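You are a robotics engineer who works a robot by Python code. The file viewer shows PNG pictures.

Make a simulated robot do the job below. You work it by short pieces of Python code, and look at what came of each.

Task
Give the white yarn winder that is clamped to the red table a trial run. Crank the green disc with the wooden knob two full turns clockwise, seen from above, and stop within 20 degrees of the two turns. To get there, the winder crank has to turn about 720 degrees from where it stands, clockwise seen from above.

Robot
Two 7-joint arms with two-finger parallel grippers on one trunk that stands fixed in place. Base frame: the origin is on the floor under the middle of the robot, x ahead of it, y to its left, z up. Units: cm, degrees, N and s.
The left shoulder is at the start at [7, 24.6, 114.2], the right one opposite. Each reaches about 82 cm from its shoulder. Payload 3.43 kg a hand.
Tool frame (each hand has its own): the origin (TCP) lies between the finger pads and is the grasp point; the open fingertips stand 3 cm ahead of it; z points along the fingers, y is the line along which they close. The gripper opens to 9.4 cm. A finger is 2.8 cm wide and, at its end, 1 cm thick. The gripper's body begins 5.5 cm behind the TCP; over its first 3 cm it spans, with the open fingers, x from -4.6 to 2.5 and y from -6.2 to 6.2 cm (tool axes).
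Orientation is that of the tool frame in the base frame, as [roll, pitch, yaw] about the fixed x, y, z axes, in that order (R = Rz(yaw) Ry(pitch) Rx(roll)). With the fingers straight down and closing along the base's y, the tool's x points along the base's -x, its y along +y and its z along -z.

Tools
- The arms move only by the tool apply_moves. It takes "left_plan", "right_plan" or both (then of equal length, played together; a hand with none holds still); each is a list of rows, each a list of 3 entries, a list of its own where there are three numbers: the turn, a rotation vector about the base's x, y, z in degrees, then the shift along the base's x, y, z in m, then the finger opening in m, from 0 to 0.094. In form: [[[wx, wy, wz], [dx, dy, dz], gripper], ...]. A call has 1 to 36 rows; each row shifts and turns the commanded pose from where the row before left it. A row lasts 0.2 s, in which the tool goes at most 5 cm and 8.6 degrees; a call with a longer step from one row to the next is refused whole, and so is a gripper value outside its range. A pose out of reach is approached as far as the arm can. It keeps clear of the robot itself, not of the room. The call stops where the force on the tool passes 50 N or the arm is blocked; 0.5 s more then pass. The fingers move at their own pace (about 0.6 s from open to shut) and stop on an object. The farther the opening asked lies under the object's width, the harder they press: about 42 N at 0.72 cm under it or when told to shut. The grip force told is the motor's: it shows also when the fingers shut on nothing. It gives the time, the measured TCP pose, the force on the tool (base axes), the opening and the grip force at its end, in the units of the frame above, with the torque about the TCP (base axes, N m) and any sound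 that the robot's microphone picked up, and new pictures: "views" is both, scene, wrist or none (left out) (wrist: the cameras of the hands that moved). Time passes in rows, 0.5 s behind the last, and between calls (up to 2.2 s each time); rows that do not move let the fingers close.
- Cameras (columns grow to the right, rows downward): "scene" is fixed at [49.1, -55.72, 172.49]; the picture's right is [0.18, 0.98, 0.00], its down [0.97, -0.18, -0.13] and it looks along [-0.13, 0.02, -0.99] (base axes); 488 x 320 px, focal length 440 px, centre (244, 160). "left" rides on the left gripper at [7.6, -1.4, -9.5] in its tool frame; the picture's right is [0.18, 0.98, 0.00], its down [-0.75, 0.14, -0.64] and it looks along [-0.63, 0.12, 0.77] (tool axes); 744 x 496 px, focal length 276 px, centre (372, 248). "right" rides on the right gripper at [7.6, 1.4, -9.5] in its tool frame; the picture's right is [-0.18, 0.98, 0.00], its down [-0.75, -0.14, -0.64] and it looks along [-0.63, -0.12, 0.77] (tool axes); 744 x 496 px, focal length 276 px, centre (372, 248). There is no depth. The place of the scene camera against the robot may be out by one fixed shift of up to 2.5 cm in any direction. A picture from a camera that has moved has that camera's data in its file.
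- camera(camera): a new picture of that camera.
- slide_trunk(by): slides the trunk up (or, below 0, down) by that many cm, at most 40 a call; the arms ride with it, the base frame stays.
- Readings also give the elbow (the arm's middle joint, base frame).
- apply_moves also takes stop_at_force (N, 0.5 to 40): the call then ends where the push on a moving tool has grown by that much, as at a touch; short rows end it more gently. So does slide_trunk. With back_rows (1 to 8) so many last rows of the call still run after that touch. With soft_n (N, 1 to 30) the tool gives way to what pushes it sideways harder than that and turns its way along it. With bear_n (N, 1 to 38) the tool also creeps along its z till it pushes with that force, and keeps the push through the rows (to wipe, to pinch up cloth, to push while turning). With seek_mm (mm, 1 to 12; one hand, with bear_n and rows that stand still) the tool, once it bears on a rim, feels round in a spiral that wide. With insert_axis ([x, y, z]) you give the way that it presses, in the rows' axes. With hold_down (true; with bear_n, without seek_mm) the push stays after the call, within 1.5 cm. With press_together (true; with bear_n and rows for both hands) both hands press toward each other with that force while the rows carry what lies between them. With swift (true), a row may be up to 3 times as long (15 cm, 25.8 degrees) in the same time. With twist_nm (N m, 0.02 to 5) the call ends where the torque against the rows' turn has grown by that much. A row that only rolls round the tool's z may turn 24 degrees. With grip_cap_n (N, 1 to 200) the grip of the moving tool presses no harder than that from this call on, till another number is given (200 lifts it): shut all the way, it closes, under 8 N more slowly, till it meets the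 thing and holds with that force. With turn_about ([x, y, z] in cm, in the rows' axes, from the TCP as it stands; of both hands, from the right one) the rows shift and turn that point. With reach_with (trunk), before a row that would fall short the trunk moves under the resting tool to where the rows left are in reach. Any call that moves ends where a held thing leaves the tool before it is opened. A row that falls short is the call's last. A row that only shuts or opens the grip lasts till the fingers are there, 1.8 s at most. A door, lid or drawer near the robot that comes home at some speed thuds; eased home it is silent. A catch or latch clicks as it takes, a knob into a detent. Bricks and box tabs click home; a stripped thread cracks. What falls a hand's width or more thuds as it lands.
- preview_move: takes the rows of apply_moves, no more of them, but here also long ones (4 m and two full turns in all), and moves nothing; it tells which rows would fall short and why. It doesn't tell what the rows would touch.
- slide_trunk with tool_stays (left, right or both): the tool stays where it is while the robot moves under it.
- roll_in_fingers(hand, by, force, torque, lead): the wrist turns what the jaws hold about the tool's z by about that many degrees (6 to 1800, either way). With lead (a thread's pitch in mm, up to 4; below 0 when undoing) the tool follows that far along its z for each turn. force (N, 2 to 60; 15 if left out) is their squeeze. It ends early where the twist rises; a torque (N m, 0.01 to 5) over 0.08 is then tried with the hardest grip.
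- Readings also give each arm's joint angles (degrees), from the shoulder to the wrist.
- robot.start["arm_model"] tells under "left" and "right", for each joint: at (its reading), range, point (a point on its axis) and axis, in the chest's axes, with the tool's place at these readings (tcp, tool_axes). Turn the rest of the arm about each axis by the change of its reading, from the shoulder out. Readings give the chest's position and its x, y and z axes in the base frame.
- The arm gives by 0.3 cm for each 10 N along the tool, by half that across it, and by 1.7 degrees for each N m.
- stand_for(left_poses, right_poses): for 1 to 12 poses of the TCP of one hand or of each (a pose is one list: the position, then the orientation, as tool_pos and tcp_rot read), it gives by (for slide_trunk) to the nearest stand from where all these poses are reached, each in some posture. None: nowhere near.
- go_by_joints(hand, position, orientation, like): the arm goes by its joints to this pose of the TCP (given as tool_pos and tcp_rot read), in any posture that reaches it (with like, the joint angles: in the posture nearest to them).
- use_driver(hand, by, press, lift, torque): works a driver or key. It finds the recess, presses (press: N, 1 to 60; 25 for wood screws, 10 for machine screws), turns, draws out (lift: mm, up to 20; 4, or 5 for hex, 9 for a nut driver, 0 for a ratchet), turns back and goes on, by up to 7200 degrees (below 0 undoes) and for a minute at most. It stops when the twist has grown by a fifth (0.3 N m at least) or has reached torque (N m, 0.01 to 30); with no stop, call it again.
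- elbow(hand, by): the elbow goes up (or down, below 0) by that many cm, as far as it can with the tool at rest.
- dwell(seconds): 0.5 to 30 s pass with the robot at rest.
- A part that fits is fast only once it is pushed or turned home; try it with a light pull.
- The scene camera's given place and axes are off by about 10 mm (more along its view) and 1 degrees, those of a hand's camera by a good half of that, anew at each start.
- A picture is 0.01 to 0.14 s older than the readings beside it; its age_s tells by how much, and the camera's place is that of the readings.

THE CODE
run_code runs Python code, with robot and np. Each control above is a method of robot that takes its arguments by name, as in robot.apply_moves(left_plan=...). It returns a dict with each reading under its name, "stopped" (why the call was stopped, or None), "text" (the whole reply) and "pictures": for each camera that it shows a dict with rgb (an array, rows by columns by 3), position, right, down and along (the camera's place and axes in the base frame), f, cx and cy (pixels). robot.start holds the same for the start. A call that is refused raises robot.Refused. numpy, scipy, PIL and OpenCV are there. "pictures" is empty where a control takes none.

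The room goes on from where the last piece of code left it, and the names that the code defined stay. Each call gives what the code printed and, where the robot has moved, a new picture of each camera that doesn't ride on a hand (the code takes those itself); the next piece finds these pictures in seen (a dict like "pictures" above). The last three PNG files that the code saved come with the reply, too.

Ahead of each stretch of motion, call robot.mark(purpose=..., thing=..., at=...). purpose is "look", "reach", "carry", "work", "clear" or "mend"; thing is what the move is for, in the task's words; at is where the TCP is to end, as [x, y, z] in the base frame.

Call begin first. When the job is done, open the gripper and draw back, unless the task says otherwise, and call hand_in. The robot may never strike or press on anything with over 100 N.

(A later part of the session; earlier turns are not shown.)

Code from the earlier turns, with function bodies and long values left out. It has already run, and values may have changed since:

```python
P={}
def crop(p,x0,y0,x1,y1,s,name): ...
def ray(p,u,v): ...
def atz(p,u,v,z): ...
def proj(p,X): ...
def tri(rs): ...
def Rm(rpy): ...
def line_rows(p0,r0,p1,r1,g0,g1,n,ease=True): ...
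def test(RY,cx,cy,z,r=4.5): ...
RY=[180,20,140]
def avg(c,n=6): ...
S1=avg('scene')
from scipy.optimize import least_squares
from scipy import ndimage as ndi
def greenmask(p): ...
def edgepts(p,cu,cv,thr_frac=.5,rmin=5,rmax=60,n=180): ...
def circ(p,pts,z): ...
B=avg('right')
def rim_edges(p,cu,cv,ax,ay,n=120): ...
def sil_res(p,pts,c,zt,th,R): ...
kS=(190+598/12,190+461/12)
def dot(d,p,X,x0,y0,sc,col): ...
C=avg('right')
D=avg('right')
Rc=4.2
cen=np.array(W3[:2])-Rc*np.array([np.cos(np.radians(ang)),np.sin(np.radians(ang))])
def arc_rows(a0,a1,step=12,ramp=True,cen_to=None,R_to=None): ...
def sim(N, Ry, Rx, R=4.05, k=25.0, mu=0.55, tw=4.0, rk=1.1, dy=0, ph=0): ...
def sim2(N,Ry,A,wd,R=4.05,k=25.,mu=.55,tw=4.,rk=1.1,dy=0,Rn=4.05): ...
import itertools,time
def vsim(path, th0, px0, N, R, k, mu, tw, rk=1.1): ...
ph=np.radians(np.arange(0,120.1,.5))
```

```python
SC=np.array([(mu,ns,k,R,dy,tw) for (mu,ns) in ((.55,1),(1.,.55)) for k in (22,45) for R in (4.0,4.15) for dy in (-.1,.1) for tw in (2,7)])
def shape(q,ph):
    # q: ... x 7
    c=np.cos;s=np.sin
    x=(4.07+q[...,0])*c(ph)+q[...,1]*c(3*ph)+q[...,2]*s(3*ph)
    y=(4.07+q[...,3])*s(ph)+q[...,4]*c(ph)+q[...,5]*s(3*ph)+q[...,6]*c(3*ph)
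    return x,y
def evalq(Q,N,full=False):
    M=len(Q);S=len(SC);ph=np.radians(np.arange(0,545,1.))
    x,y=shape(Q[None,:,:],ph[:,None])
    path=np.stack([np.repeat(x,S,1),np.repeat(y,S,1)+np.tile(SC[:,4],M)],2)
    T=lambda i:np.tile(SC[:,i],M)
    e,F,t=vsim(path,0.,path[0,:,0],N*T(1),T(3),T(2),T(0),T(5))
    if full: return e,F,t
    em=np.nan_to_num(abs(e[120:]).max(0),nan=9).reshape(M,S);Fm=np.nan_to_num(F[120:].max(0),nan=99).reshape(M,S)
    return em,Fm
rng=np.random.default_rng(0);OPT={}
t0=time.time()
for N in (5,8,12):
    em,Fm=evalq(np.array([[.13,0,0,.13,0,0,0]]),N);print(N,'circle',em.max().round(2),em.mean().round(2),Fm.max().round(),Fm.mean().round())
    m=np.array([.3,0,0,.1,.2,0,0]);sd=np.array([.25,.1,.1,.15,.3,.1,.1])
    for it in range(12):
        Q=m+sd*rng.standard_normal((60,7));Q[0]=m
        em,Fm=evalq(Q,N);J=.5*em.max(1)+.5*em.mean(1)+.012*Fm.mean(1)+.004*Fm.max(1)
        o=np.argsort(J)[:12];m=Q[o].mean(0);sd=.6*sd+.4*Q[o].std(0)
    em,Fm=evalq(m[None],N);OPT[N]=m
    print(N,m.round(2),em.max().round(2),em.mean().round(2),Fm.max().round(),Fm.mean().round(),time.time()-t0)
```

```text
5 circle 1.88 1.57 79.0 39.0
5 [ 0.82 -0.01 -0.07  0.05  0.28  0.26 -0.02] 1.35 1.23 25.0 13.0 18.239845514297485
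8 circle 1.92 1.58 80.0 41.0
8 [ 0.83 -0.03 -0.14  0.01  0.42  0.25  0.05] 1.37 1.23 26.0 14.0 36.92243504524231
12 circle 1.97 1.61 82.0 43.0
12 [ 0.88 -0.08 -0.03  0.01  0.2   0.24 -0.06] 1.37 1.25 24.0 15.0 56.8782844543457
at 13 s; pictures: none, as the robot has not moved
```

```python
try:
    import matplotlib;matplotlib.use('Agg');import matplotlib.pyplot as plt;HAVE=True
except Exception as ex: print(ex);HAVE=False
e,F,t=evalq(OPT[8][None],8,True)
for i in (0,1,3,5,7,16,23,31):
    print(SC[i]);print(' e',e[180:380:10,i].round(2));print(' F',F[180:380:10,i].round(0));print(' th',t[180:380:10,i].round(0))
```

```text
No module named 'matplotlib'
[ 0.55  1.   22.    4.   -0.1   2.  ]
 e [ 1.01  1.04  1.11  1.19  1.22  1.16  1.01  0.86  0.69  0.5   0.31  0.11
 -0.08 -0.26 -0.44 -0.62 -0.81 -1.01 -1.   -0.98]
 F [4. 3. 3. 3. 3. 3. 3. 3. 3. 3. 2. 3. 5. 7. 8. 6. 3. 4. 4. 4.]
 th [186. 199. 210. 221. 231. 239. 247. 255. 264. 274. 284. 294. 303. 313.
 322. 331. 341. 351. 363. 376.]
[ 0.55  1.   22.    4.   -0.1   7.  ]
 e [ 1.04  1.06  1.11  1.17  1.19  1.1   0.95  0.8   0.63  0.44  0.25  0.05
 -0.14 -0.32 -0.5  -0.68 -0.87 -1.08 -1.03 -1.  ]
 F [5. 5. 4. 4. 4. 5. 4. 4. 3. 4. 3. 4. 5. 7. 7. 6. 3. 6. 6. 5.]
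 th [185. 198. 209. 220. 230. 238. 245. 254. 263. 272. 282. 292. 302. 312.
 321. 330. 339. 350. 363. 375.]
[ 0.55  1.   22.    4.    0.1   7.  ]
 e [ 1.03  1.    1.    1.01  0.97  0.84  0.69  0.54  0.36  0.17 -0.03 -0.24
 -0.44 -0.63 -0.82 -1.01 -1.17 -1.08 -1.04 -1.06]
 F [6. 5. 4. 4. 4. 4. 4. 4. 5. 7. 7. 6. 5. 4. 4. 5. 8. 6. 5. 5.]
 th [183. 195. 206. 217. 226. 233. 241. 249. 258. 268. 279. 290. 300. 310.
 319. 329. 340. 353. 365. 378.]
[ 0.55  1.   22.    4.15 -0.1   7.  ]
 e [ 0.89  0.9   0.94  0.98  0.96  0.85  0.71  0.56  0.39  0.2   0.01 -0.19
 -0.38 -0.56 -0.75 -0.93 -1.09 -0.96 -0.88 -0.84]
 F [5. 5. 4. 4. 4. 4. 4. 4. 5. 6. 6. 5. 4. 3. 3. 5. 8. 6. 5. 5.]
 th [185. 197. 208. 219. 228. 235. 243. 251. 259. 269. 279. 289. 299. 309.
 318. 327. 337. 350. 363. 374.]
[ 0.55  1.   22.    4.15  0.1   7.  ]
 e [ 0.88  0.84  0.84  0.83  0.76  0.63  0.48  0.33  0.16 -0.03 -0.23 -0.44
 -0.64 -0.84 -1.03 -1.17 -1.   -0.92 -0.89 -0.9 ]
 F [ 5.  5.  4.  4.  4.  4.  4.  5.  7.  9. 10. 10.  9.  9.  9. 11.  8.  6.
  5.  5.]
 th [183. 194. 205. 215. 224. 231. 239. 247. 256. 266. 276. 287. 297. 307.
 317. 327. 341. 353. 365. 377.]
[ 1.    0.55 22.    4.   -0.1   2.  ]
 e [ 1.11  1.12  1.18  1.26  1.3   1.26  1.11  0.96  0.78  0.6   0.41  0.21
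  0.03 -0.15 -0.33 -0.51 -0.7  -0.9  -1.1  -1.06]
 F [ 5.  4.  4.  3.  3.  3.  3.  3.  2.  2.  2.  4.  7.  9. 10.  8.  5.  2.
  6.  5.]
 th [186. 199. 211. 222. 232. 241. 248. 256. 265. 275. 285. 295. 305. 314.
 323. 332. 341. 352. 363. 376.]
[ 1.    0.55 22.    4.15  0.1   7.  ]
 e [ 1.    0.94  0.92  0.91  0.85  0.71  0.57  0.41  0.23  0.04 -0.16 -0.36
 -0.56 -0.76 -0.95 -1.14 -1.35 -1.11 -1.   -0.99]
 F [ 7.  6.  5.  4.  4.  4.  4.  5.  7.  9. 10.  9.  8.  7.  8. 10. 14.  9.
  7.  6.]
 th [183. 195. 206. 216. 225. 232. 240. 248. 257. 267. 278. 288. 299. 309.
 318. 328. 338. 353. 366. 378.]
[ 1.    0.55 45.    4.15  0.1   7.  ]
 e [ 0.9   0.88  0.88  0.89  0.85  0.72  0.58  0.42  0.25  0.06 -0.14 -0.34
 -0.55 -0.74 -0.93 -1.12 -1.26 -0.96 -0.91 -0.93]
 F [ 9.  7.  6.  5.  4.  4.  5.  9. 15. 19. 20. 19. 16. 14. 15. 19. 25. 12.
  8.  7.]
 th [184. 196. 207. 217. 226. 233. 241. 249. 258. 268. 279. 289. 300. 309.
 319. 329. 340. 354. 367. 379.]
at 13 s; pictures: none, as the robot has not moved
```

```python
E=avg('right',10)
def bright(p,g=1.8):
    return (255*np.clip((p['rgb']/255.)*g,0,1)**.8).astype(np.uint8)
crop(bright(E),320,150,450,290,8,'a.png')
crop(bright(D),320,150,450,290,8,'b.png')
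crop(bright(C),320,150,450,290,8,'c.png')
def intool(p,uv,tp,rot,ax,val):
    Rr=Rm(rot).as_matrix();o,dv=ray(p,*uv);o=Rr.T@(o-np.array(tp));dv=Rr.T@dv;return (o+dv*(val-o[ax])/dv[ax]).round(2)
tB=([48.79,-54.7,90.32],[-180,19.7,139.9])
print('far tips',intool(B,(260+365/5,110+630/5),*tB,2,3),intool(B,(260+915/5,110+555/5),*tB,2,3))
tD=([50.87,-56.74,83.72],[179.8,19.7,140.2])
for uv in ((470,298),(463,443),(497,448),(707,252),(722,400),(703,412)):
    print(uv,intool(D,(260+uv[0]/5,130+uv[1]/5),*tD,0,1.35))
```

```text
far tips [-1.3  -2.43  3.  ] [-1.39  3.66  3.  ]
(470, 298) [ 1.35 -0.65  2.42]
(463, 443) [ 1.35 -0.57 -0.09]
(497, 448) [ 1.35 -0.28 -0.24]
(707, 252) [1.35 1.65 2.54]
(722, 400) [ 1.35  1.57 -0.05]
(703, 412) [ 1.35  1.4  -0.18]
at 13 s; pictures: a.png, b.png, c.png
```

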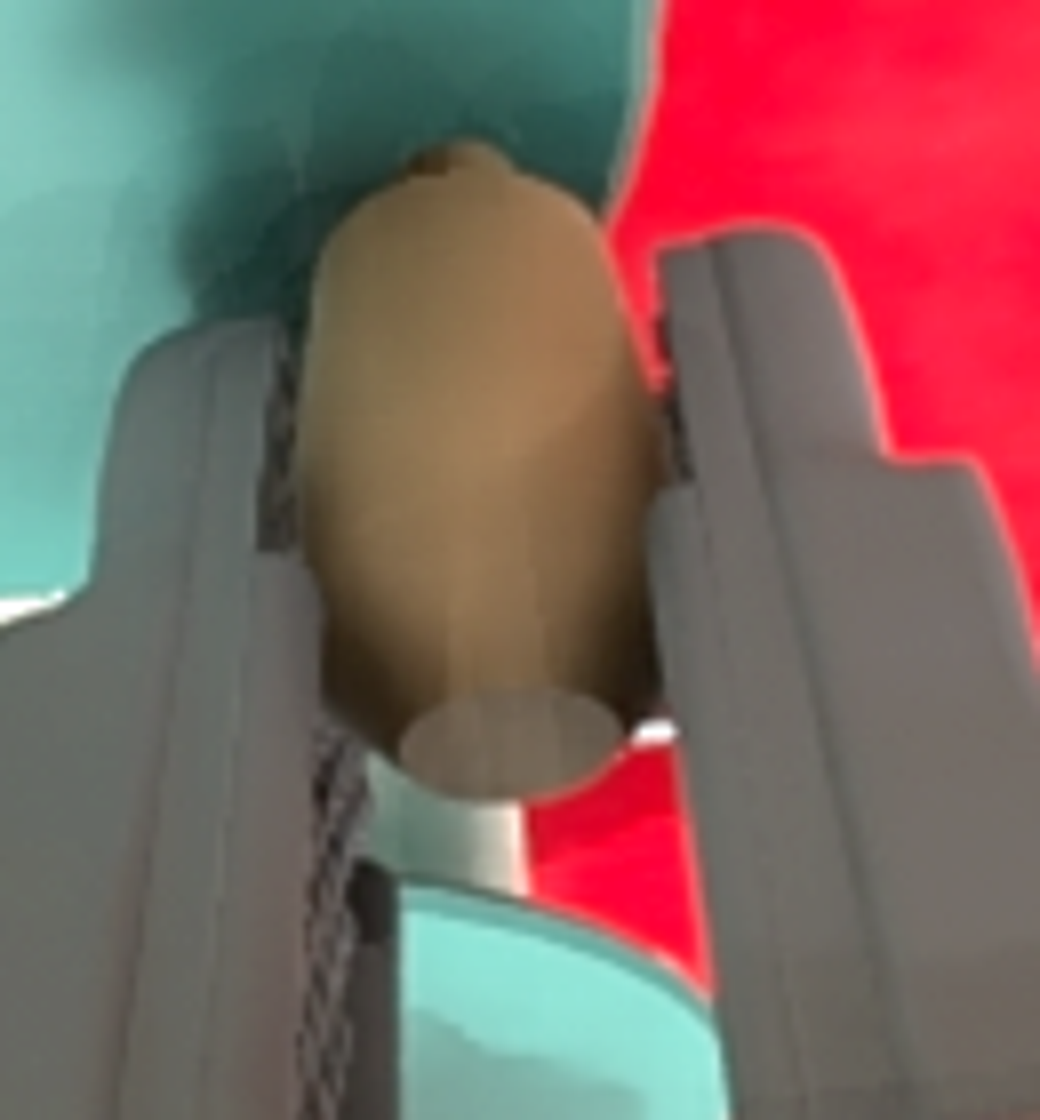

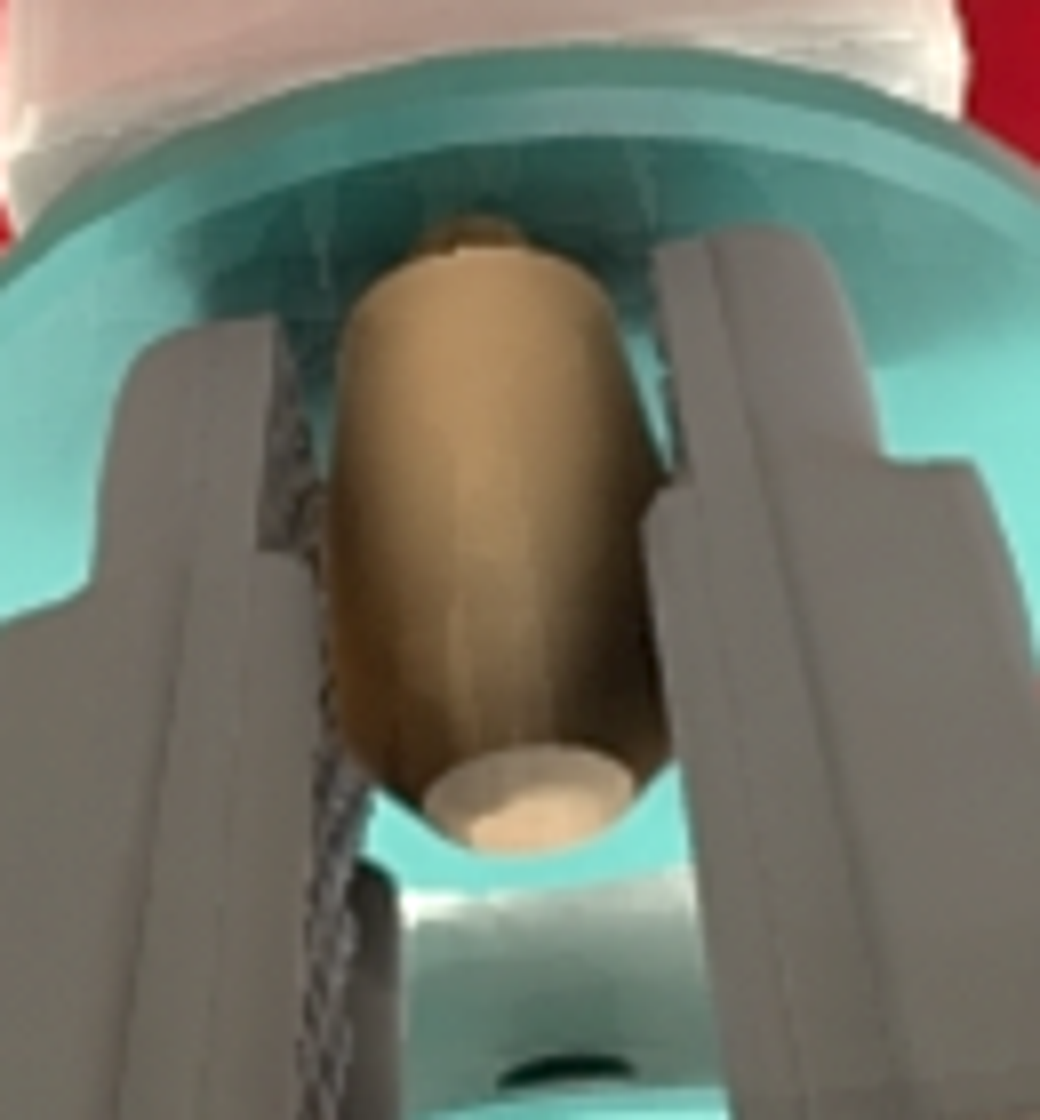

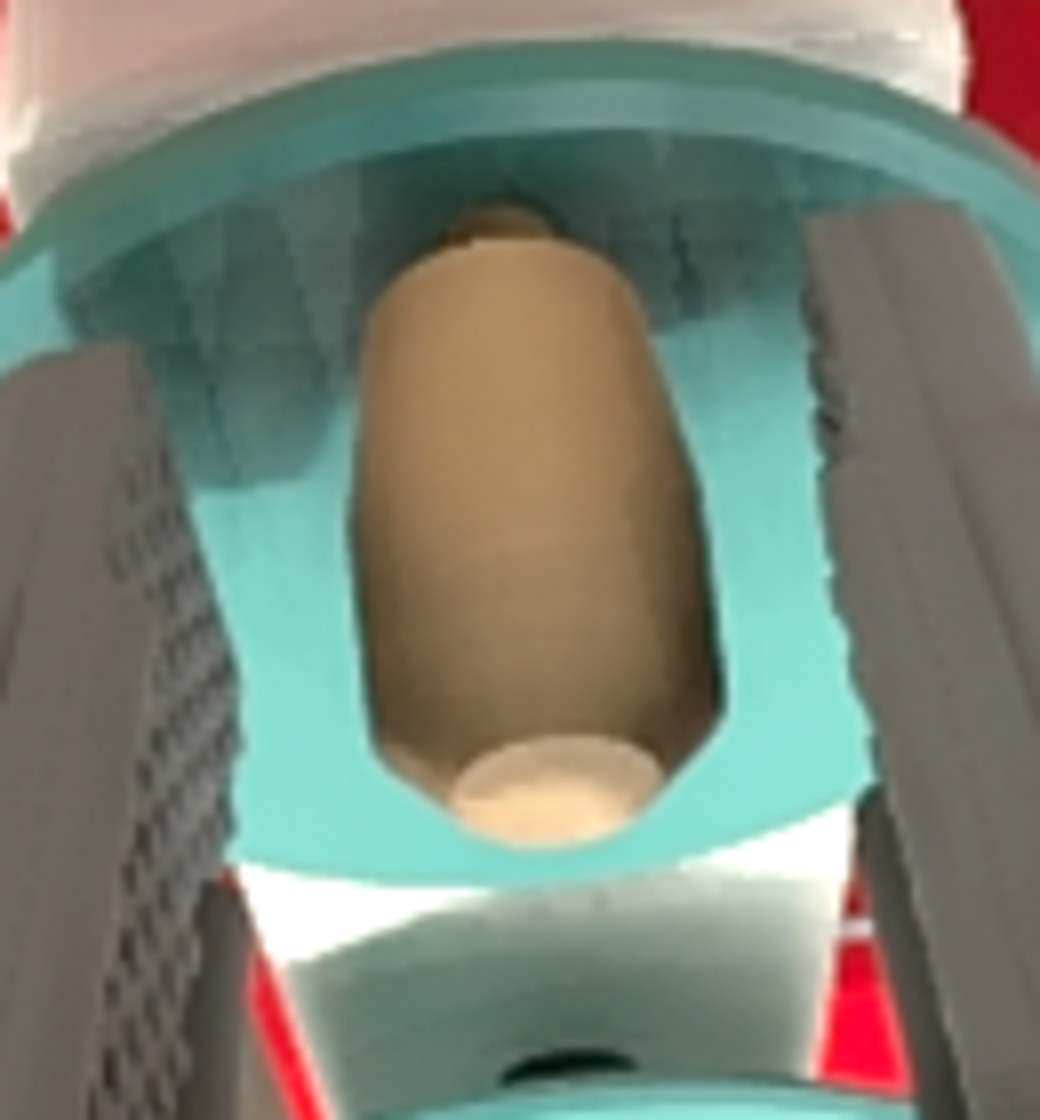

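```python
spB=np.array([(198,830),(215,780),(270,727),(360,683),(460,662),(560,660),(650,675),(720,715),(750,770),(735,820),(680,870),(620,900),(340,922),(260,900),(215,868)])/6+[310,130]
spS=np.array([(162,880),(180,790),(240,705),(320,658),(400,645),(490,668),(570,730),(615,805),(628,880),(610,970),(175,960)])/8+[140,190]
for zt in (80,81,82,83):
    o=[]
    for p,e_ in ((B,spB),(P['scene'],spS)):
        f=least_squares(lambda x:sil_res(p,e_,x[:2],zt,0.3,x[2]),[63,-69,5.8]);o.append(f.x.round(2))
    print(zt,o,np.linalg.norm(o[1][:2]-[54.08,-59.95])-o[1][2])
SC=np.array([(mu,ns,k,R,dy,tw) for (mu,ns) in ((.55,1),(1.,.55)) for k in (22,45) for R in (3.95,4.12) for dy in (-.1,.1) for tw in (2,7)])
m=OPT[8].copy();sd=np.array([.15,.08,.08,.1,.2,.08,.08])
for it in range(16):
    Q=m+sd*rng.standard_normal((60,7));Q[0]=m
    em,Fm=evalq(Q,10);J=.5*em.max(1)+.5*em.mean(1)+.025*Fm.mean(1)+.008*Fm.max(1)
    o=np.argsort(J)[:12];m=Q[o].mean(0);sd=.6*sd+.4*Q[o].std(0)
em,Fm=evalq(m[None],10);print(m.round(2),em.max().round(2),em.mean().round(2),Fm.max().round(),Fm.mean().round())
for q in ([.9,0,0,0,.3,.2,0],[1.0,0,0,-.1,.3,.15,0],[1.0,0,0,-.15,.3,0,0],[1.1,0,0,-.1,0,0,0]):
    em,Fm=evalq(np.array([q],float),10);print(q,em.max().round(2),em.mean().round(2),Fm.max().round(),Fm.mean().round())
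qopt=m
for a in range(0,181,15): print(a,np.round(shape(qopt,np.radians(a)),2))
```

```text
80 [array([ 65.67, -70.17,   6.13]), array([ 63.56, -69.77,   5.9 ])] 7.749278369203257
81 [array([ 64.24, -68.78,   5.75]), array([ 63.4 , -69.62,   5.84])] 7.590238270410547
82 [array([ 62.81, -67.39,   5.37]), array([ 63.25, -69.47,   5.78])] 7.438142834755568
83 [array([ 61.38, -66.  ,   4.99]), array([ 63.09, -69.32,   5.71])] 7.289115354515473
[ 0.96 -0.06 -0.16 -0.04  0.44  0.17  0.05] 1.4 1.29 21.0 14.0
[0.9, 0, 0, 0, 0.3, 0.2, 0] 1.42 1.29 24.0 14.0
[1.0, 0, 0, -0.1, 0.3, 0.15, 0] 1.44 1.31 24.0 14.0
[1.0, 0, 0, -0.15, 0.3, 0, 0] 1.49 1.3 33.0 18.0
[1.1, 0, 0, -0.1, 0, 0, 0] 1.62 1.45 37.0 17.0
0 [4.97 0.49]
15 [4.71 1.62]
30 [4.2  2.56]
45 [3.49 3.24]
60 [2.57 3.66]
75 [1.45 3.85]
90 [0.16 3.86]
105 [-1.23  3.69]
120 [-2.57  3.32]
135 [-3.71  2.69]
150 [-4.51  1.81]
165 [-4.93  0.71]
180 [-4.97 -0.49]
at 13 s; pictures: none, as the robot has not moved
```

```python
back=np.array([np.cos(np.radians(140)),np.sin(np.radians(140))]);yt=np.array([np.cos(np.radians(50)),np.sin(np.radians(50))])
CEN=np.array([54.12,-59.79])-np.array([-.03,.06])   # crank axis in commanded coordinates
B0=1.0
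def xy(X,Y): return CEN+(X+B0)*back+Y*yt
cmd=np.array([*(cen+Rc*np.array([np.cos(np.radians(17)),np.sin(np.radians(17))])),83.5]);print(cmd)
RY2=[180,42,140]
G=np.array([*xy(-1.45,3.73),83.3]);print(G)
regrip=line_rows(cmd,RY,G,RY2,.034,.034,5)
def path_rows(start,a0,a1,step=12,q=None,off=(0,0),ramp=(True,True),endfix=None):
    q=qopt if q is None else q
    n=int(round((a1-a0)/step))+sum(ramp);w=np.ones(n)
    if ramp[0]: w[0]=.35;w[1]=.75
    if ramp[1]: w[-1]=.35;w[-2]=.75
    a=a0+(a1-a0)*np.concatenate([[0],np.cumsum(w)])/w.sum()
    X,Y=shape(q,np.radians(a));pts=np.array([xy(x+off[0],y+off[1]) for x,y in zip(X,Y)])
    pts+=(np.array(start[:2])-pts[0])*np.clip(1-(a-a0)/30,0,1)[:,None]
    if endfix is not None: pts+=(np.array(endfix)-pts[-1])*np.clip(1-(a1-a)/40,0,1)[:,None]
    return [[[0,0,0],[float(d[0]/100),float(d[1]/100),0],0.0] for d in np.diff(pts,axis=0)],np.array([*pts[-1],start[2]])
rows,end=path_rows(G,107.5,467.5,step=15)
print(robot.preview_move(right_plan=regrip+rows)['text'])
```

```text
[ 57.98816552 -58.43643195  83.5       ]
[ 56.89231778 -57.28190865  83.3       ]
every row is in reach
at 13 s; pictures: scene
```

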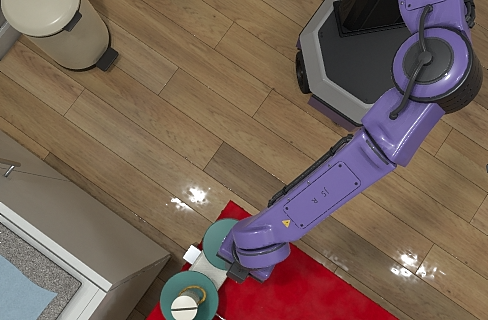

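```python
robot.mark(purpose='mend',thing='wooden knob: recentre it in the pads',at=G.tolist())
r=robot.apply_moves(right_plan=[[[0,0,0],[0,0,0],.034]]+regrip,views='none');cmd=G.copy()
print(r['text'])
Fp=avg('right',6)
crop(bright(Fp,1.4),260,100,520,340,4,'a.png')
S5=avg('scene',4);crop(S5,150,180,300,320,7,'b.png')
```

```text
time_s: 15.5
left_tool_pos: [49.11, -7.4, 96.8]
left_tcp_rot: [-180.0, 0.0, -179.8]
left_contact_force: [0.4, -0.1, 0.0]
left_torque: [0.01, -0.01, 0.0]
left_finger_gap: 9.37
left_finger_force: 0.1
left_joint angles: [112.5, -0.7, 65.4, 76.1, 93.4, 87.4, -138.0]
left_elbow: [34.32, 21.74, 124.1]
right_tool_pos: [56.71, -57.23, 83.4]
right_tcp_rot: [-180.0, 41.9, 140.0]
right_contact_force: [0.1, -0.8, 0.4]
right_torque: [0.0, -0.01, -0.01]
right_finger_gap: 3.37
right_finger_force: 0.0
right_joint angles: [103.9, -1.8, -44.9, 86.1, -56.0, 25.4, 89.3]
right_elbow: [35.56, -25.91, 118.94]
right joints allow a turn about the tool's z of: [280.0, -330.0]
trunk travel left (down, up): [-72.2, 11.8]
chest position: [0.11, 0.04, 114.07]
chest axes: [[1.0, 0.0, 0.0], [0.0, 1.0, 0.0005], [0.0, -0.0005, 1.0]]
at 16 s; pictures: scene, a.png, b.png
```

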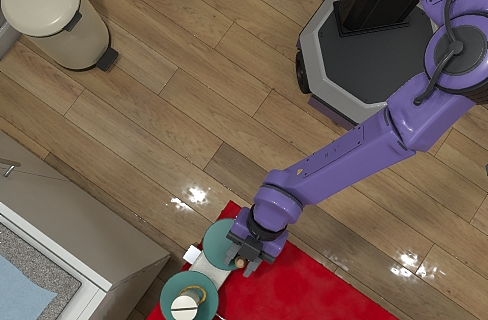

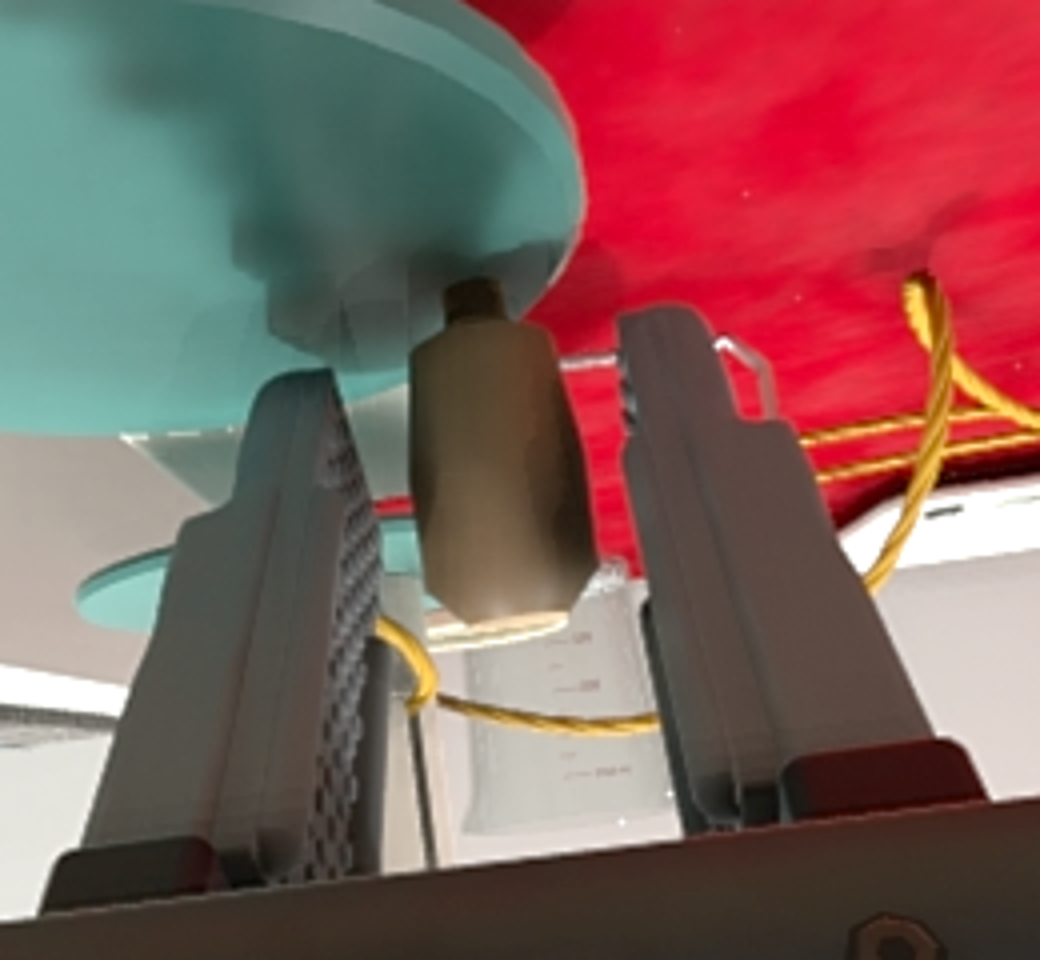

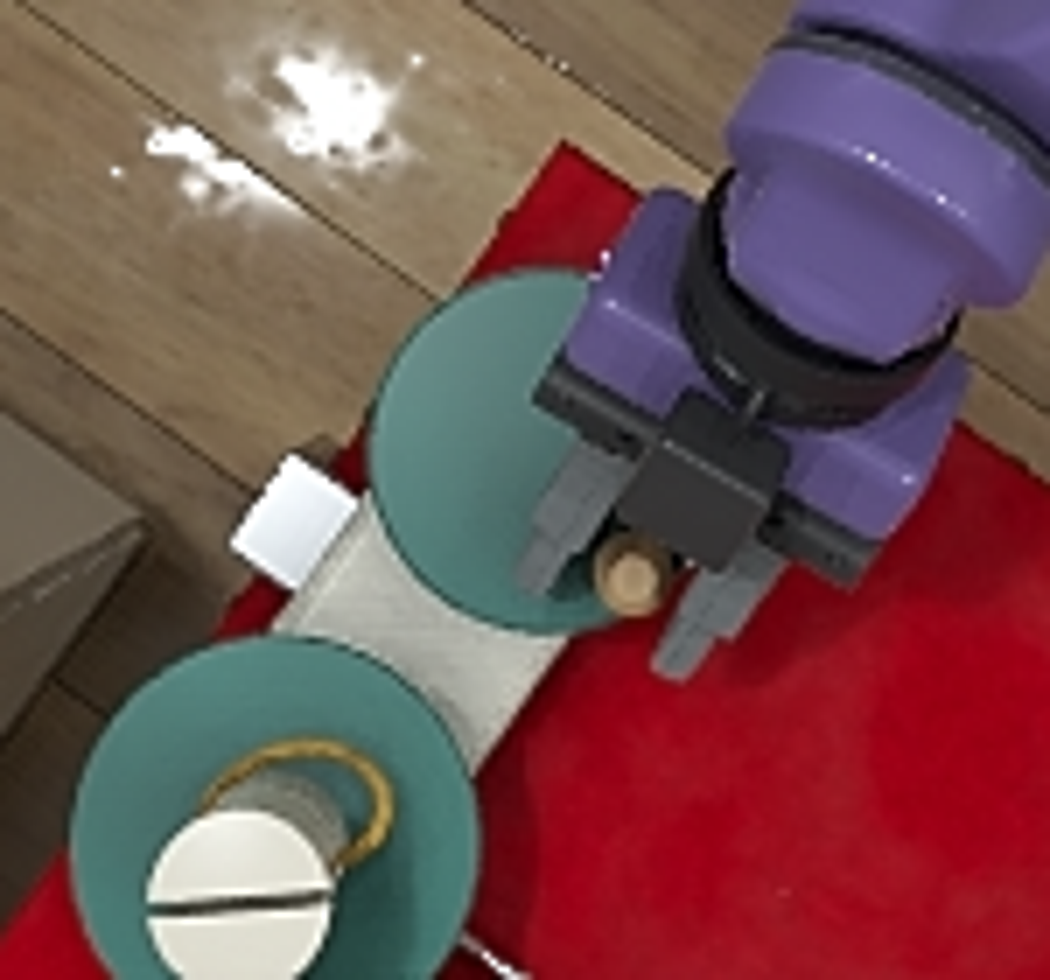

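```python
from scipy.optimize import minimize
def knob_scene(p,u0,v0,rad=3.2):
    # centre of the light top face
    im=p['rgb'].astype(float);L=im[...,0]
    aa=np.linspace(0,2*np.pi,32,endpoint=False)
    def f(x):
        g=lambda r_:ndi.map_coordinates(L,[x[1]+r_*np.sin(aa)-.5,x[0]+r_*np.cos(aa)-.5],order=1).mean()
        return -(g(rad-.8)-g(rad+.8))
    return minimize(f,[u0,v0],method='Nelder-Mead',options=dict(initial_simplex=np.array([[u0,v0],[u0+.4,v0],[u0,v0+.4]]))).x
CS=np.array([54.08,-59.95])
def kinfo(p,u,v):
    uv=knob_scene(p,u,v);K=atz(p,*uv,83.9);d=K[:2]-CS
    return uv.round(2),K.round(2),np.hypot(*d).round(2),np.degrees(np.arctan2(d[1],d[0])).round(1)
print(kinfo(S1,*kS));print(kinfo(S5,240.4,262.6))
tp=np.array(r['right_tool_pos']);Rr=Rm(r['right_tcp_rot']).as_matrix()
K=kinfo(S5,240.4,262.6)[1];print('knob-tcp back,y',(K-tp)[:2]@back,(K-tp)[:2]@yt)
for sg,uv in ((-1,(150+535/7,180+592/7)),(1,(150+668/7,180+680/7))):
    X=tp+Rr@np.array([-1.2,sg*2.15,3.0]);d=(atz(S5,*uv,X[2])-X)[:2];print(X.round(2),d@back,d@yt)
# hand camera: rays to stem foot, knob top, tips, in the vertical plane
for nm,uv in (('stem foot',(472,285)),('top',(512,622)),('Ltip',(330,370)),('Rtip',(617,313))):
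    o,dv=ray(Fp,260+uv[0]/4,100+uv[1]/4)
    for b in (-.8,-1.2):
        t=(b-(o-tp)[:2]@back)/(dv[:2]@back);X=o+t*dv
        print(nm,b,'y',round((X-tp)[:2]@yt,2),'z',round(X[2],2))
print(tp+Rr@np.array([1.4,0,3]))
```

```text
(array([239.8, 228.5]), array([ 51.11, -56.94,  83.9 ]), np.float64(4.23), np.float64(134.7))
(array([240.5 , 262.72]), array([ 57.69, -58.02,  83.9 ]), np.float64(4.1), np.float64(28.1))
knob-tcp back,y -1.2585257659089661 0.024756747428809137
[ 57.55 -60.74  81.97] -0.25202628712261194 -0.029534309002477697
[ 60.31 -57.44  81.97] -0.5194231510782636 0.2149724085465766
stem foot -0.8 y 0.67 z 79.88
stem foot -1.2 y 0.65 z 79.7
top -0.8 y 0.61 z 83.99
top -1.2 y 0.59 z 83.94
Ltip -0.8 y -1.17 z 80.63
Ltip -1.2 y -1.26 z 80.48
Rtip -0.8 y 2.32 z 80.53
Rtip -1.2 y 2.35 z 80.38
[ 57.44652224 -57.84801554  80.23209978]
at 16 s; pictures: none, as the robot has not moved
```

```python
rows,end=path_rows(cmd,107.5,220)
robot.mark(purpose='work',thing='winder crank (green disc with the wooden knob)',at=end.tolist())
r=robot.apply_moves(right_plan=[[[0,0,0],[0,0,0],0.0]]+rows,grip_cap_n=10,views='none');cmd=end
def show(r):
    for k in ('stopped','right_tool_pos','right_tcp_rot','right_contact_force','right_torque','right_finger_gap','right_finger_force'): print(k,r[k])
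    print([l for l in r['text'].split('\n') if 'sound' in l or 'heard' in l or 'short' in l])
    f=np.array(r['right_contact_force']);print('cmd',cmd.round(2),'F back,y',(f[:2]@back).round(1),(f[:2]@yt).round(1))
    H=avg('right',3);S=avg('scene',3)
    crop(bright(H,1.4),260,100,520,340,4,'a.png');crop(S,150,180,300,320,7,'b.png');return H,S
H6,S6=show(r)
```

```text
stopped None
right_tool_pos [54.57, -63.68, 83.46]
right_tcp_rot [179.9, 42.0, 139.8]
right_contact_force [4.0, 3.2, 0.3]
right_torque [0.03, -0.08, -0.14]
right_finger_gap 2.17
right_finger_force 11.8
[]
cmd [ 54.3  -63.95  83.3 ] F back,y -1.0 5.0
at 20 s; pictures: scene, a.png, b.png
```

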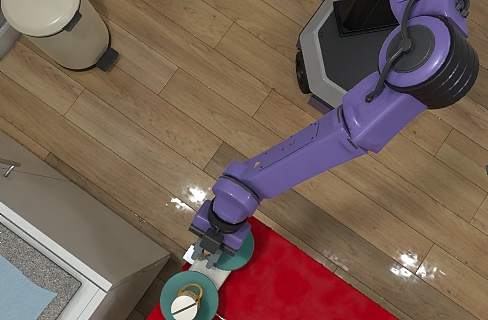

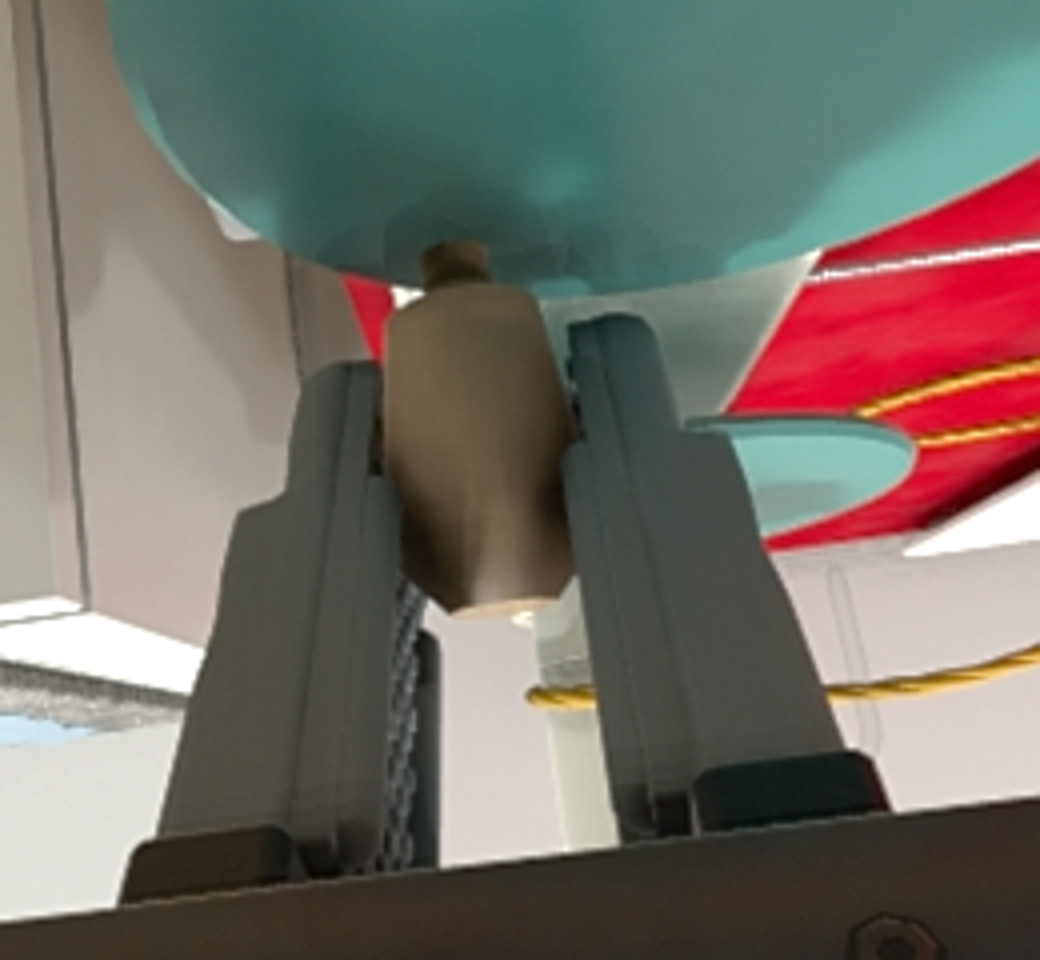

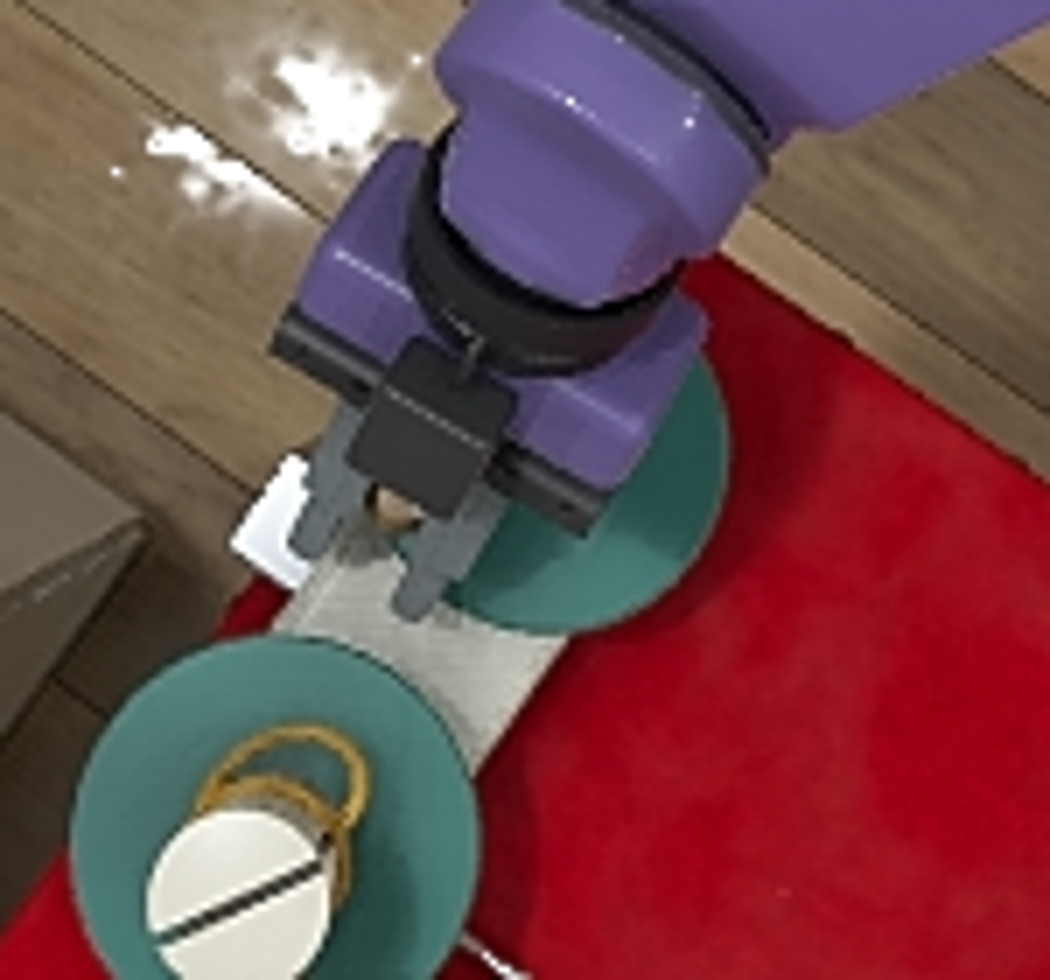

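```python
def knob_b(H,r,foot,top):
    tp=np.array(r['right_tool_pos'])
    # fixed knob length: solve for the distance along the view at which foot and top are 4.2 cm apart in height
    out=[]
    for b in np.arange(-3.5,2,.01):
        Xs=[]
        for uv in (foot,top):
            o,dv=ray(H,260+uv[0]/4,100+uv[1]/4);t=(b-(o-tp)[:2]@back)/(dv[:2]@back);Xs.append(o+t*dv)
        out.append((b,Xs[0][2],Xs[1][2]-Xs[0][2]))
    out=np.array(out)
    return out[abs(out[:,1]-79.79).argmin()].round(2),out[abs(out[:,2]-4.175).argmin()].round(2)
print(knob_b(H6,r,(455,247),(506,608)))
e,F,t=evalq(qopt[None],10,True);print('model e at 220',e[220].min().round(2),e[220].max().round(2),'F',F[220].mean().round(1))
```

```text
(array([-0.13, 79.79,  4.28]), array([ 0.17, 79.93,  4.17]))
model e at 220 0.82 1.39 F 4.4
at 20 s; pictures: none, as the robot has not moved
```

```python
rows,end=path_rows(cmd,220,400)
robot.mark(purpose='work',thing='winder crank (green disc with the wooden knob)',at=end.tolist())
r=robot.apply_moves(right_plan=rows,grip_cap_n=10,views='none');cmd=end
H7,S7=show(r)
```

```text
stopped None
right_tool_pos [52.05, -54.51, 83.47]
right_tcp_rot [-179.7, 41.8, 139.9]
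right_contact_force [-2.7, -0.7, -0.6]
right_torque [-0.04, 0.05, -0.13]
right_finger_gap 2.17
right_finger_force 11.9
[]
cmd [ 52.47 -54.46  83.3 ] F back,y 1.6 -2.3
at 25 s; pictures: scene, a.png, b.png
```

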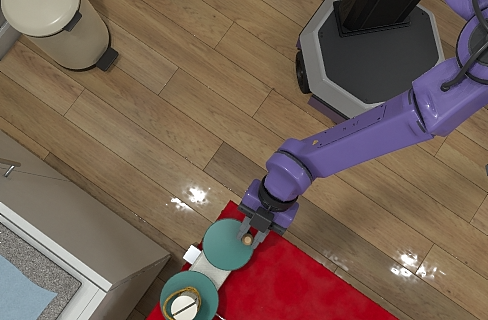

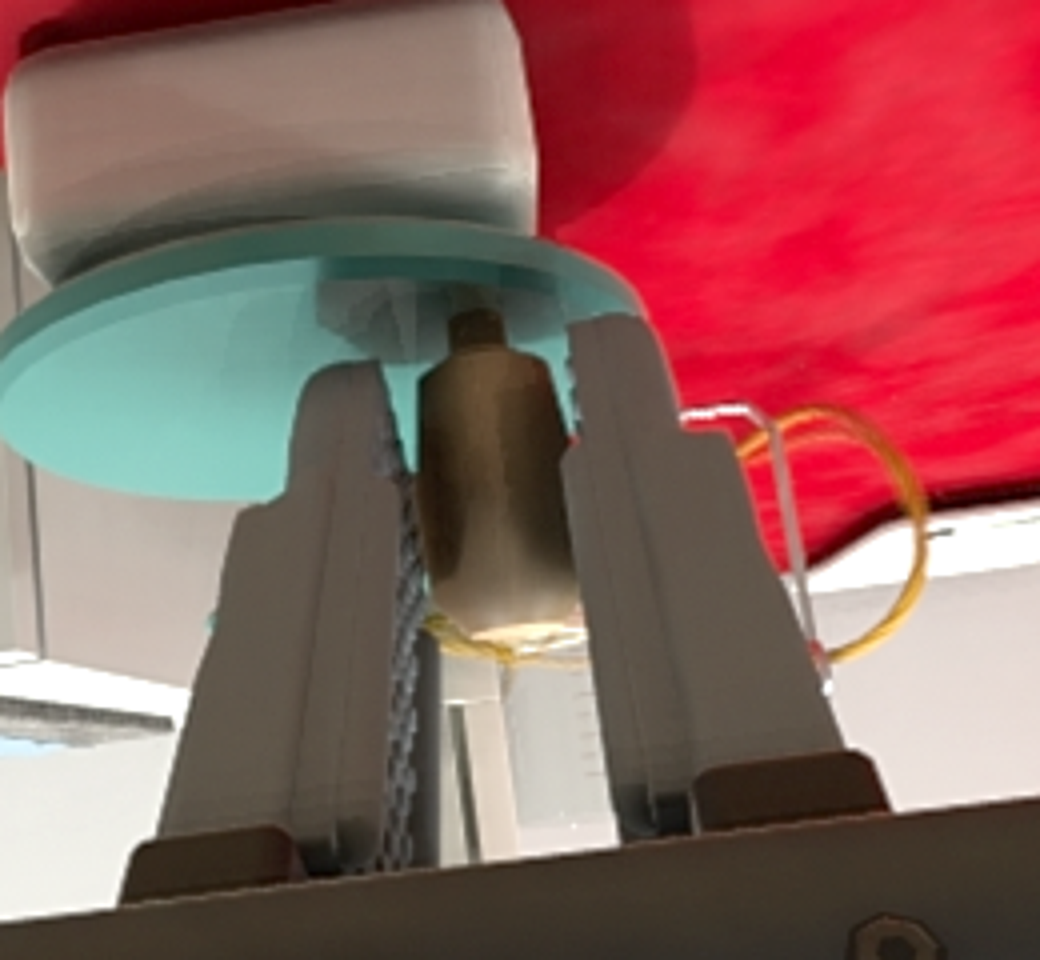

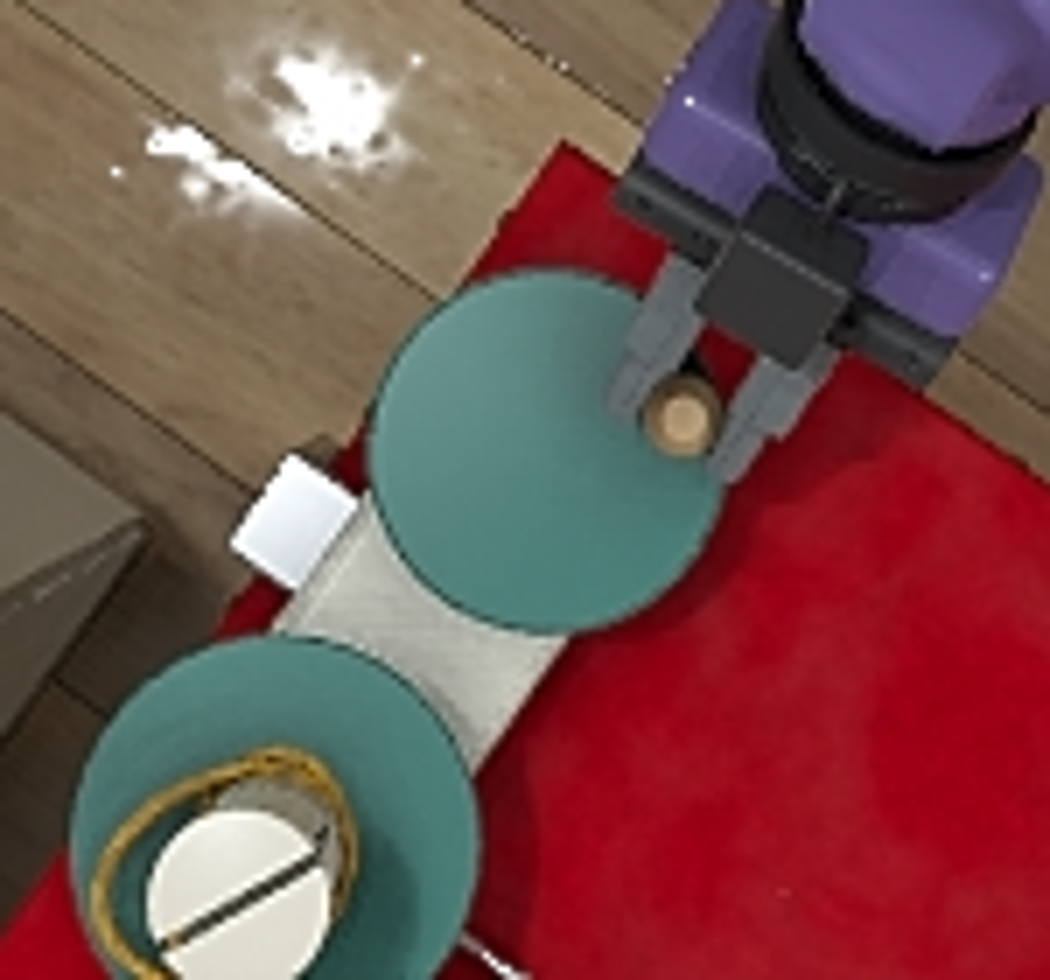

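```python
print(kinfo(S7,150+683/7,180+418/7),knob_b(H7,r,(475,313),(528,632)))
rows,end=path_rows(cmd,400,721)
print(len(rows))
robot.mark(purpose='work',thing='winder crank (green disc with the wooden knob)',at=end.tolist())
r=robot.apply_moves(right_plan=rows,grip_cap_n=10,views='none');cmd=end
H8,S8=show(r)
print(kinfo(S8,*kS))
```

```text
(array([247.83, 239.85]), array([ 53.59, -55.78,  83.9 ]), np.float64(4.2), np.float64(96.7)) (array([-2.04, 79.79,  4.31]), array([-1.61, 79.97,  4.18]))
29
stopped None
right_tool_pos [49.8, -55.92, 83.49]
right_tcp_rot [-179.8, 42.0, 139.7]
right_contact_force [-0.6, -4.3, -0.5]
right_torque [-0.11, 0.1, -0.2]
right_finger_gap 2.16
right_finger_force 12.7
[]
cmd [ 49.94 -55.58  83.3 ] F back,y -2.3 -3.7
(array([239.83, 228.42]), array([ 51.1 , -56.93,  83.9 ]), np.float64(4.24), np.float64(134.7))
at 32 s; pictures: scene, a.png, b.png
```

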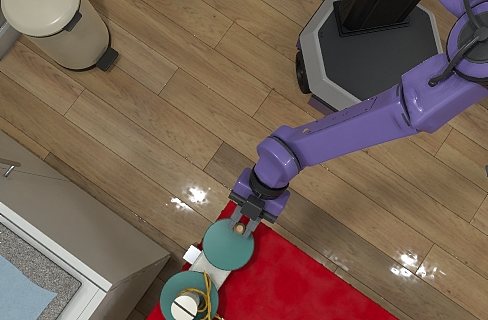

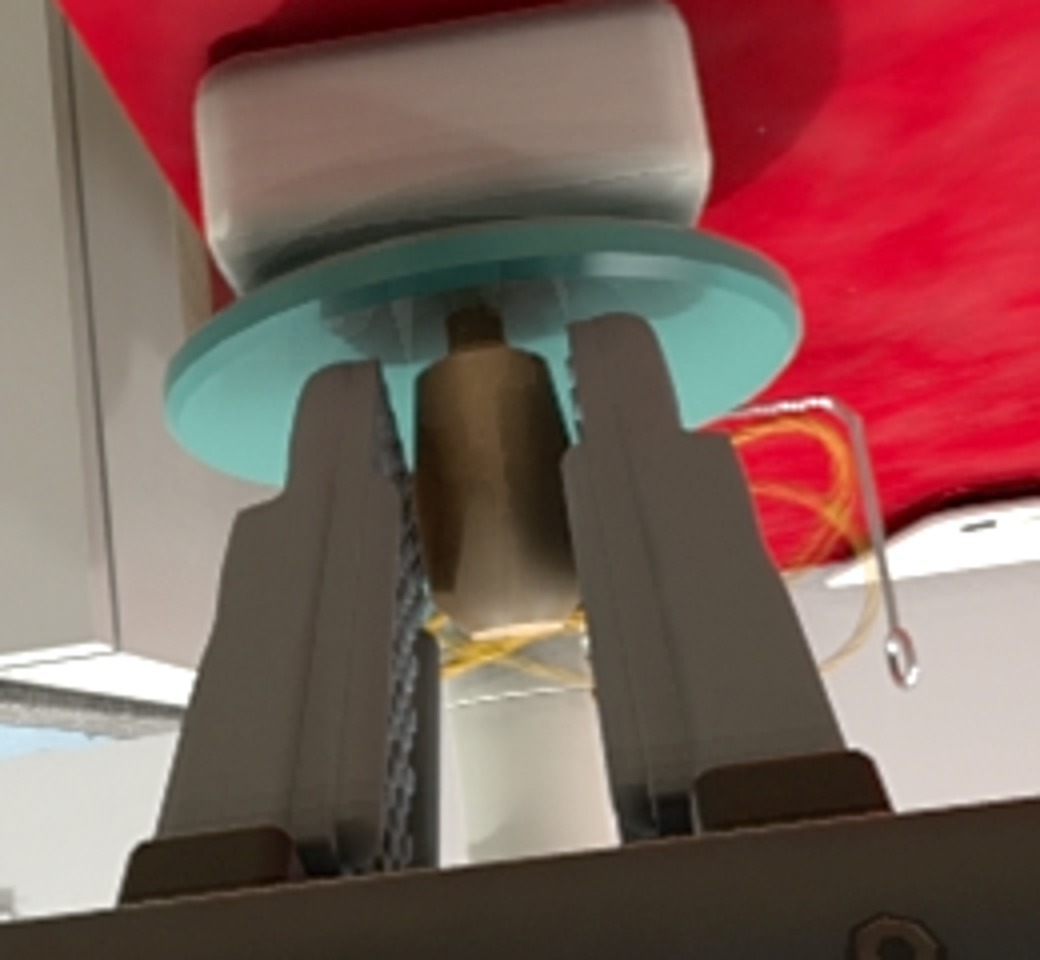

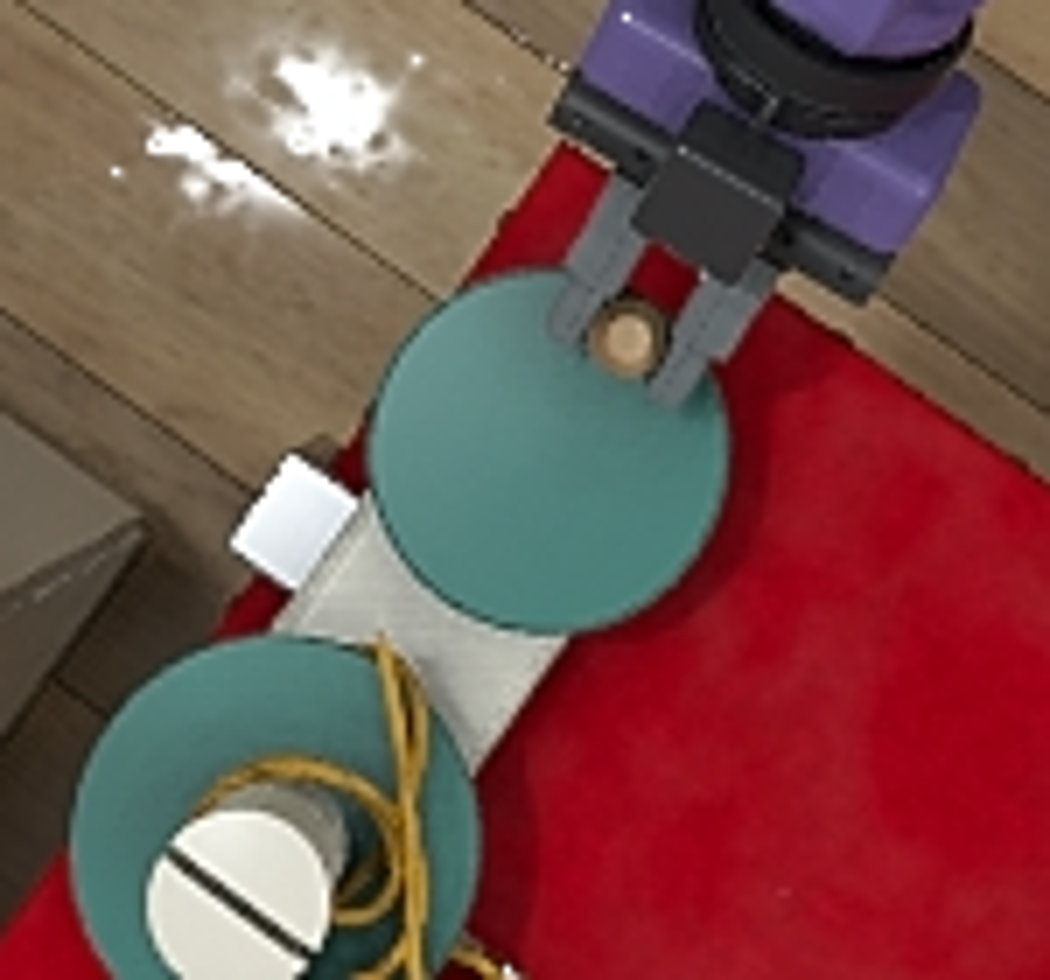

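```python
out=cmd+np.array([*(9*back),11])
robot.mark(purpose='clear',thing='wooden knob of the winder crank',at=out.tolist())
r=robot.apply_moves(right_plan=[[[0,0,0],[0,0,0],.04]]+line_rows(cmd,RY2,out,RY2,.04,.094,7),views='none');cmd=out
print(r['text'])
S9=avg('scene',4);print('start',kinfo(S1,*kS));print('end',kinfo(S9,*kS))
H9=avg('right',2);crop(H9,0,0,744,496,2,'a.png')
both=np.concatenate([P['scene']['rgb'][180:320,130:300],S9['rgb'][180:320,130:300]],1)
crop(both,0,0,340,140,4,'b.png')
L9=robot.camera(camera='left')['pictures']['left']
crop(np.concatenate([P['left']['rgb'][200:450,0:250],L9['rgb'][200:450,0:250]],1),0,0,500,250,2,'c.png')
```

```text
time_s: 34.6
left_tool_pos: [48.94, -7.46, 96.84]
left_tcp_rot: [-180.0, 0.0, -179.8]
left_contact_force: [-0.6, -0.2, 0.0]
left_torque: [0.01, 0.02, 0.0]
left_finger_gap: 9.37
left_finger_force: 0.1
left_joint angles: [112.3, -0.7, 65.4, 76.0, 93.3, 87.4, -138.0]
left_elbow: [34.36, 21.56, 123.92]
right_tool_pos: [42.8, -49.55, 94.56]
right_tcp_rot: [-179.7, 42.3, 139.9]
right_contact_force: [0.4, -0.2, -0.3]
right_torque: [0.02, -0.02, 0.05]
right_finger_gap: 9.4
right_finger_force: 0.1
right_joint angles: [139.0, -11.7, -39.2, 130.9, -42.6, 31.0, 55.4]
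right_elbow: [27.52, -20.67, 134.36]
right joints allow a turn about the tool's z of: [230.0, -30.0]
trunk travel left (down, up): [-72.2, 11.8]
chest position: [-0.06, -0.08, 114.12]
chest axes: [[1.0, 0.0, 0.0004], [0.0, 1.0, 0.0003], [-0.0004, -0.0003, 1.0]]
start (array([239.8, 228.5]), array([ 51.11, -56.94,  83.9 ]), np.float64(4.23), np.float64(134.7))
end (array([239.83, 228.5 ]), array([ 51.11, -56.94,  83.9 ]), np.float64(4.23), np.float64(134.6))
at 35 s; pictures: scene, a.png, b.png, c.png
```

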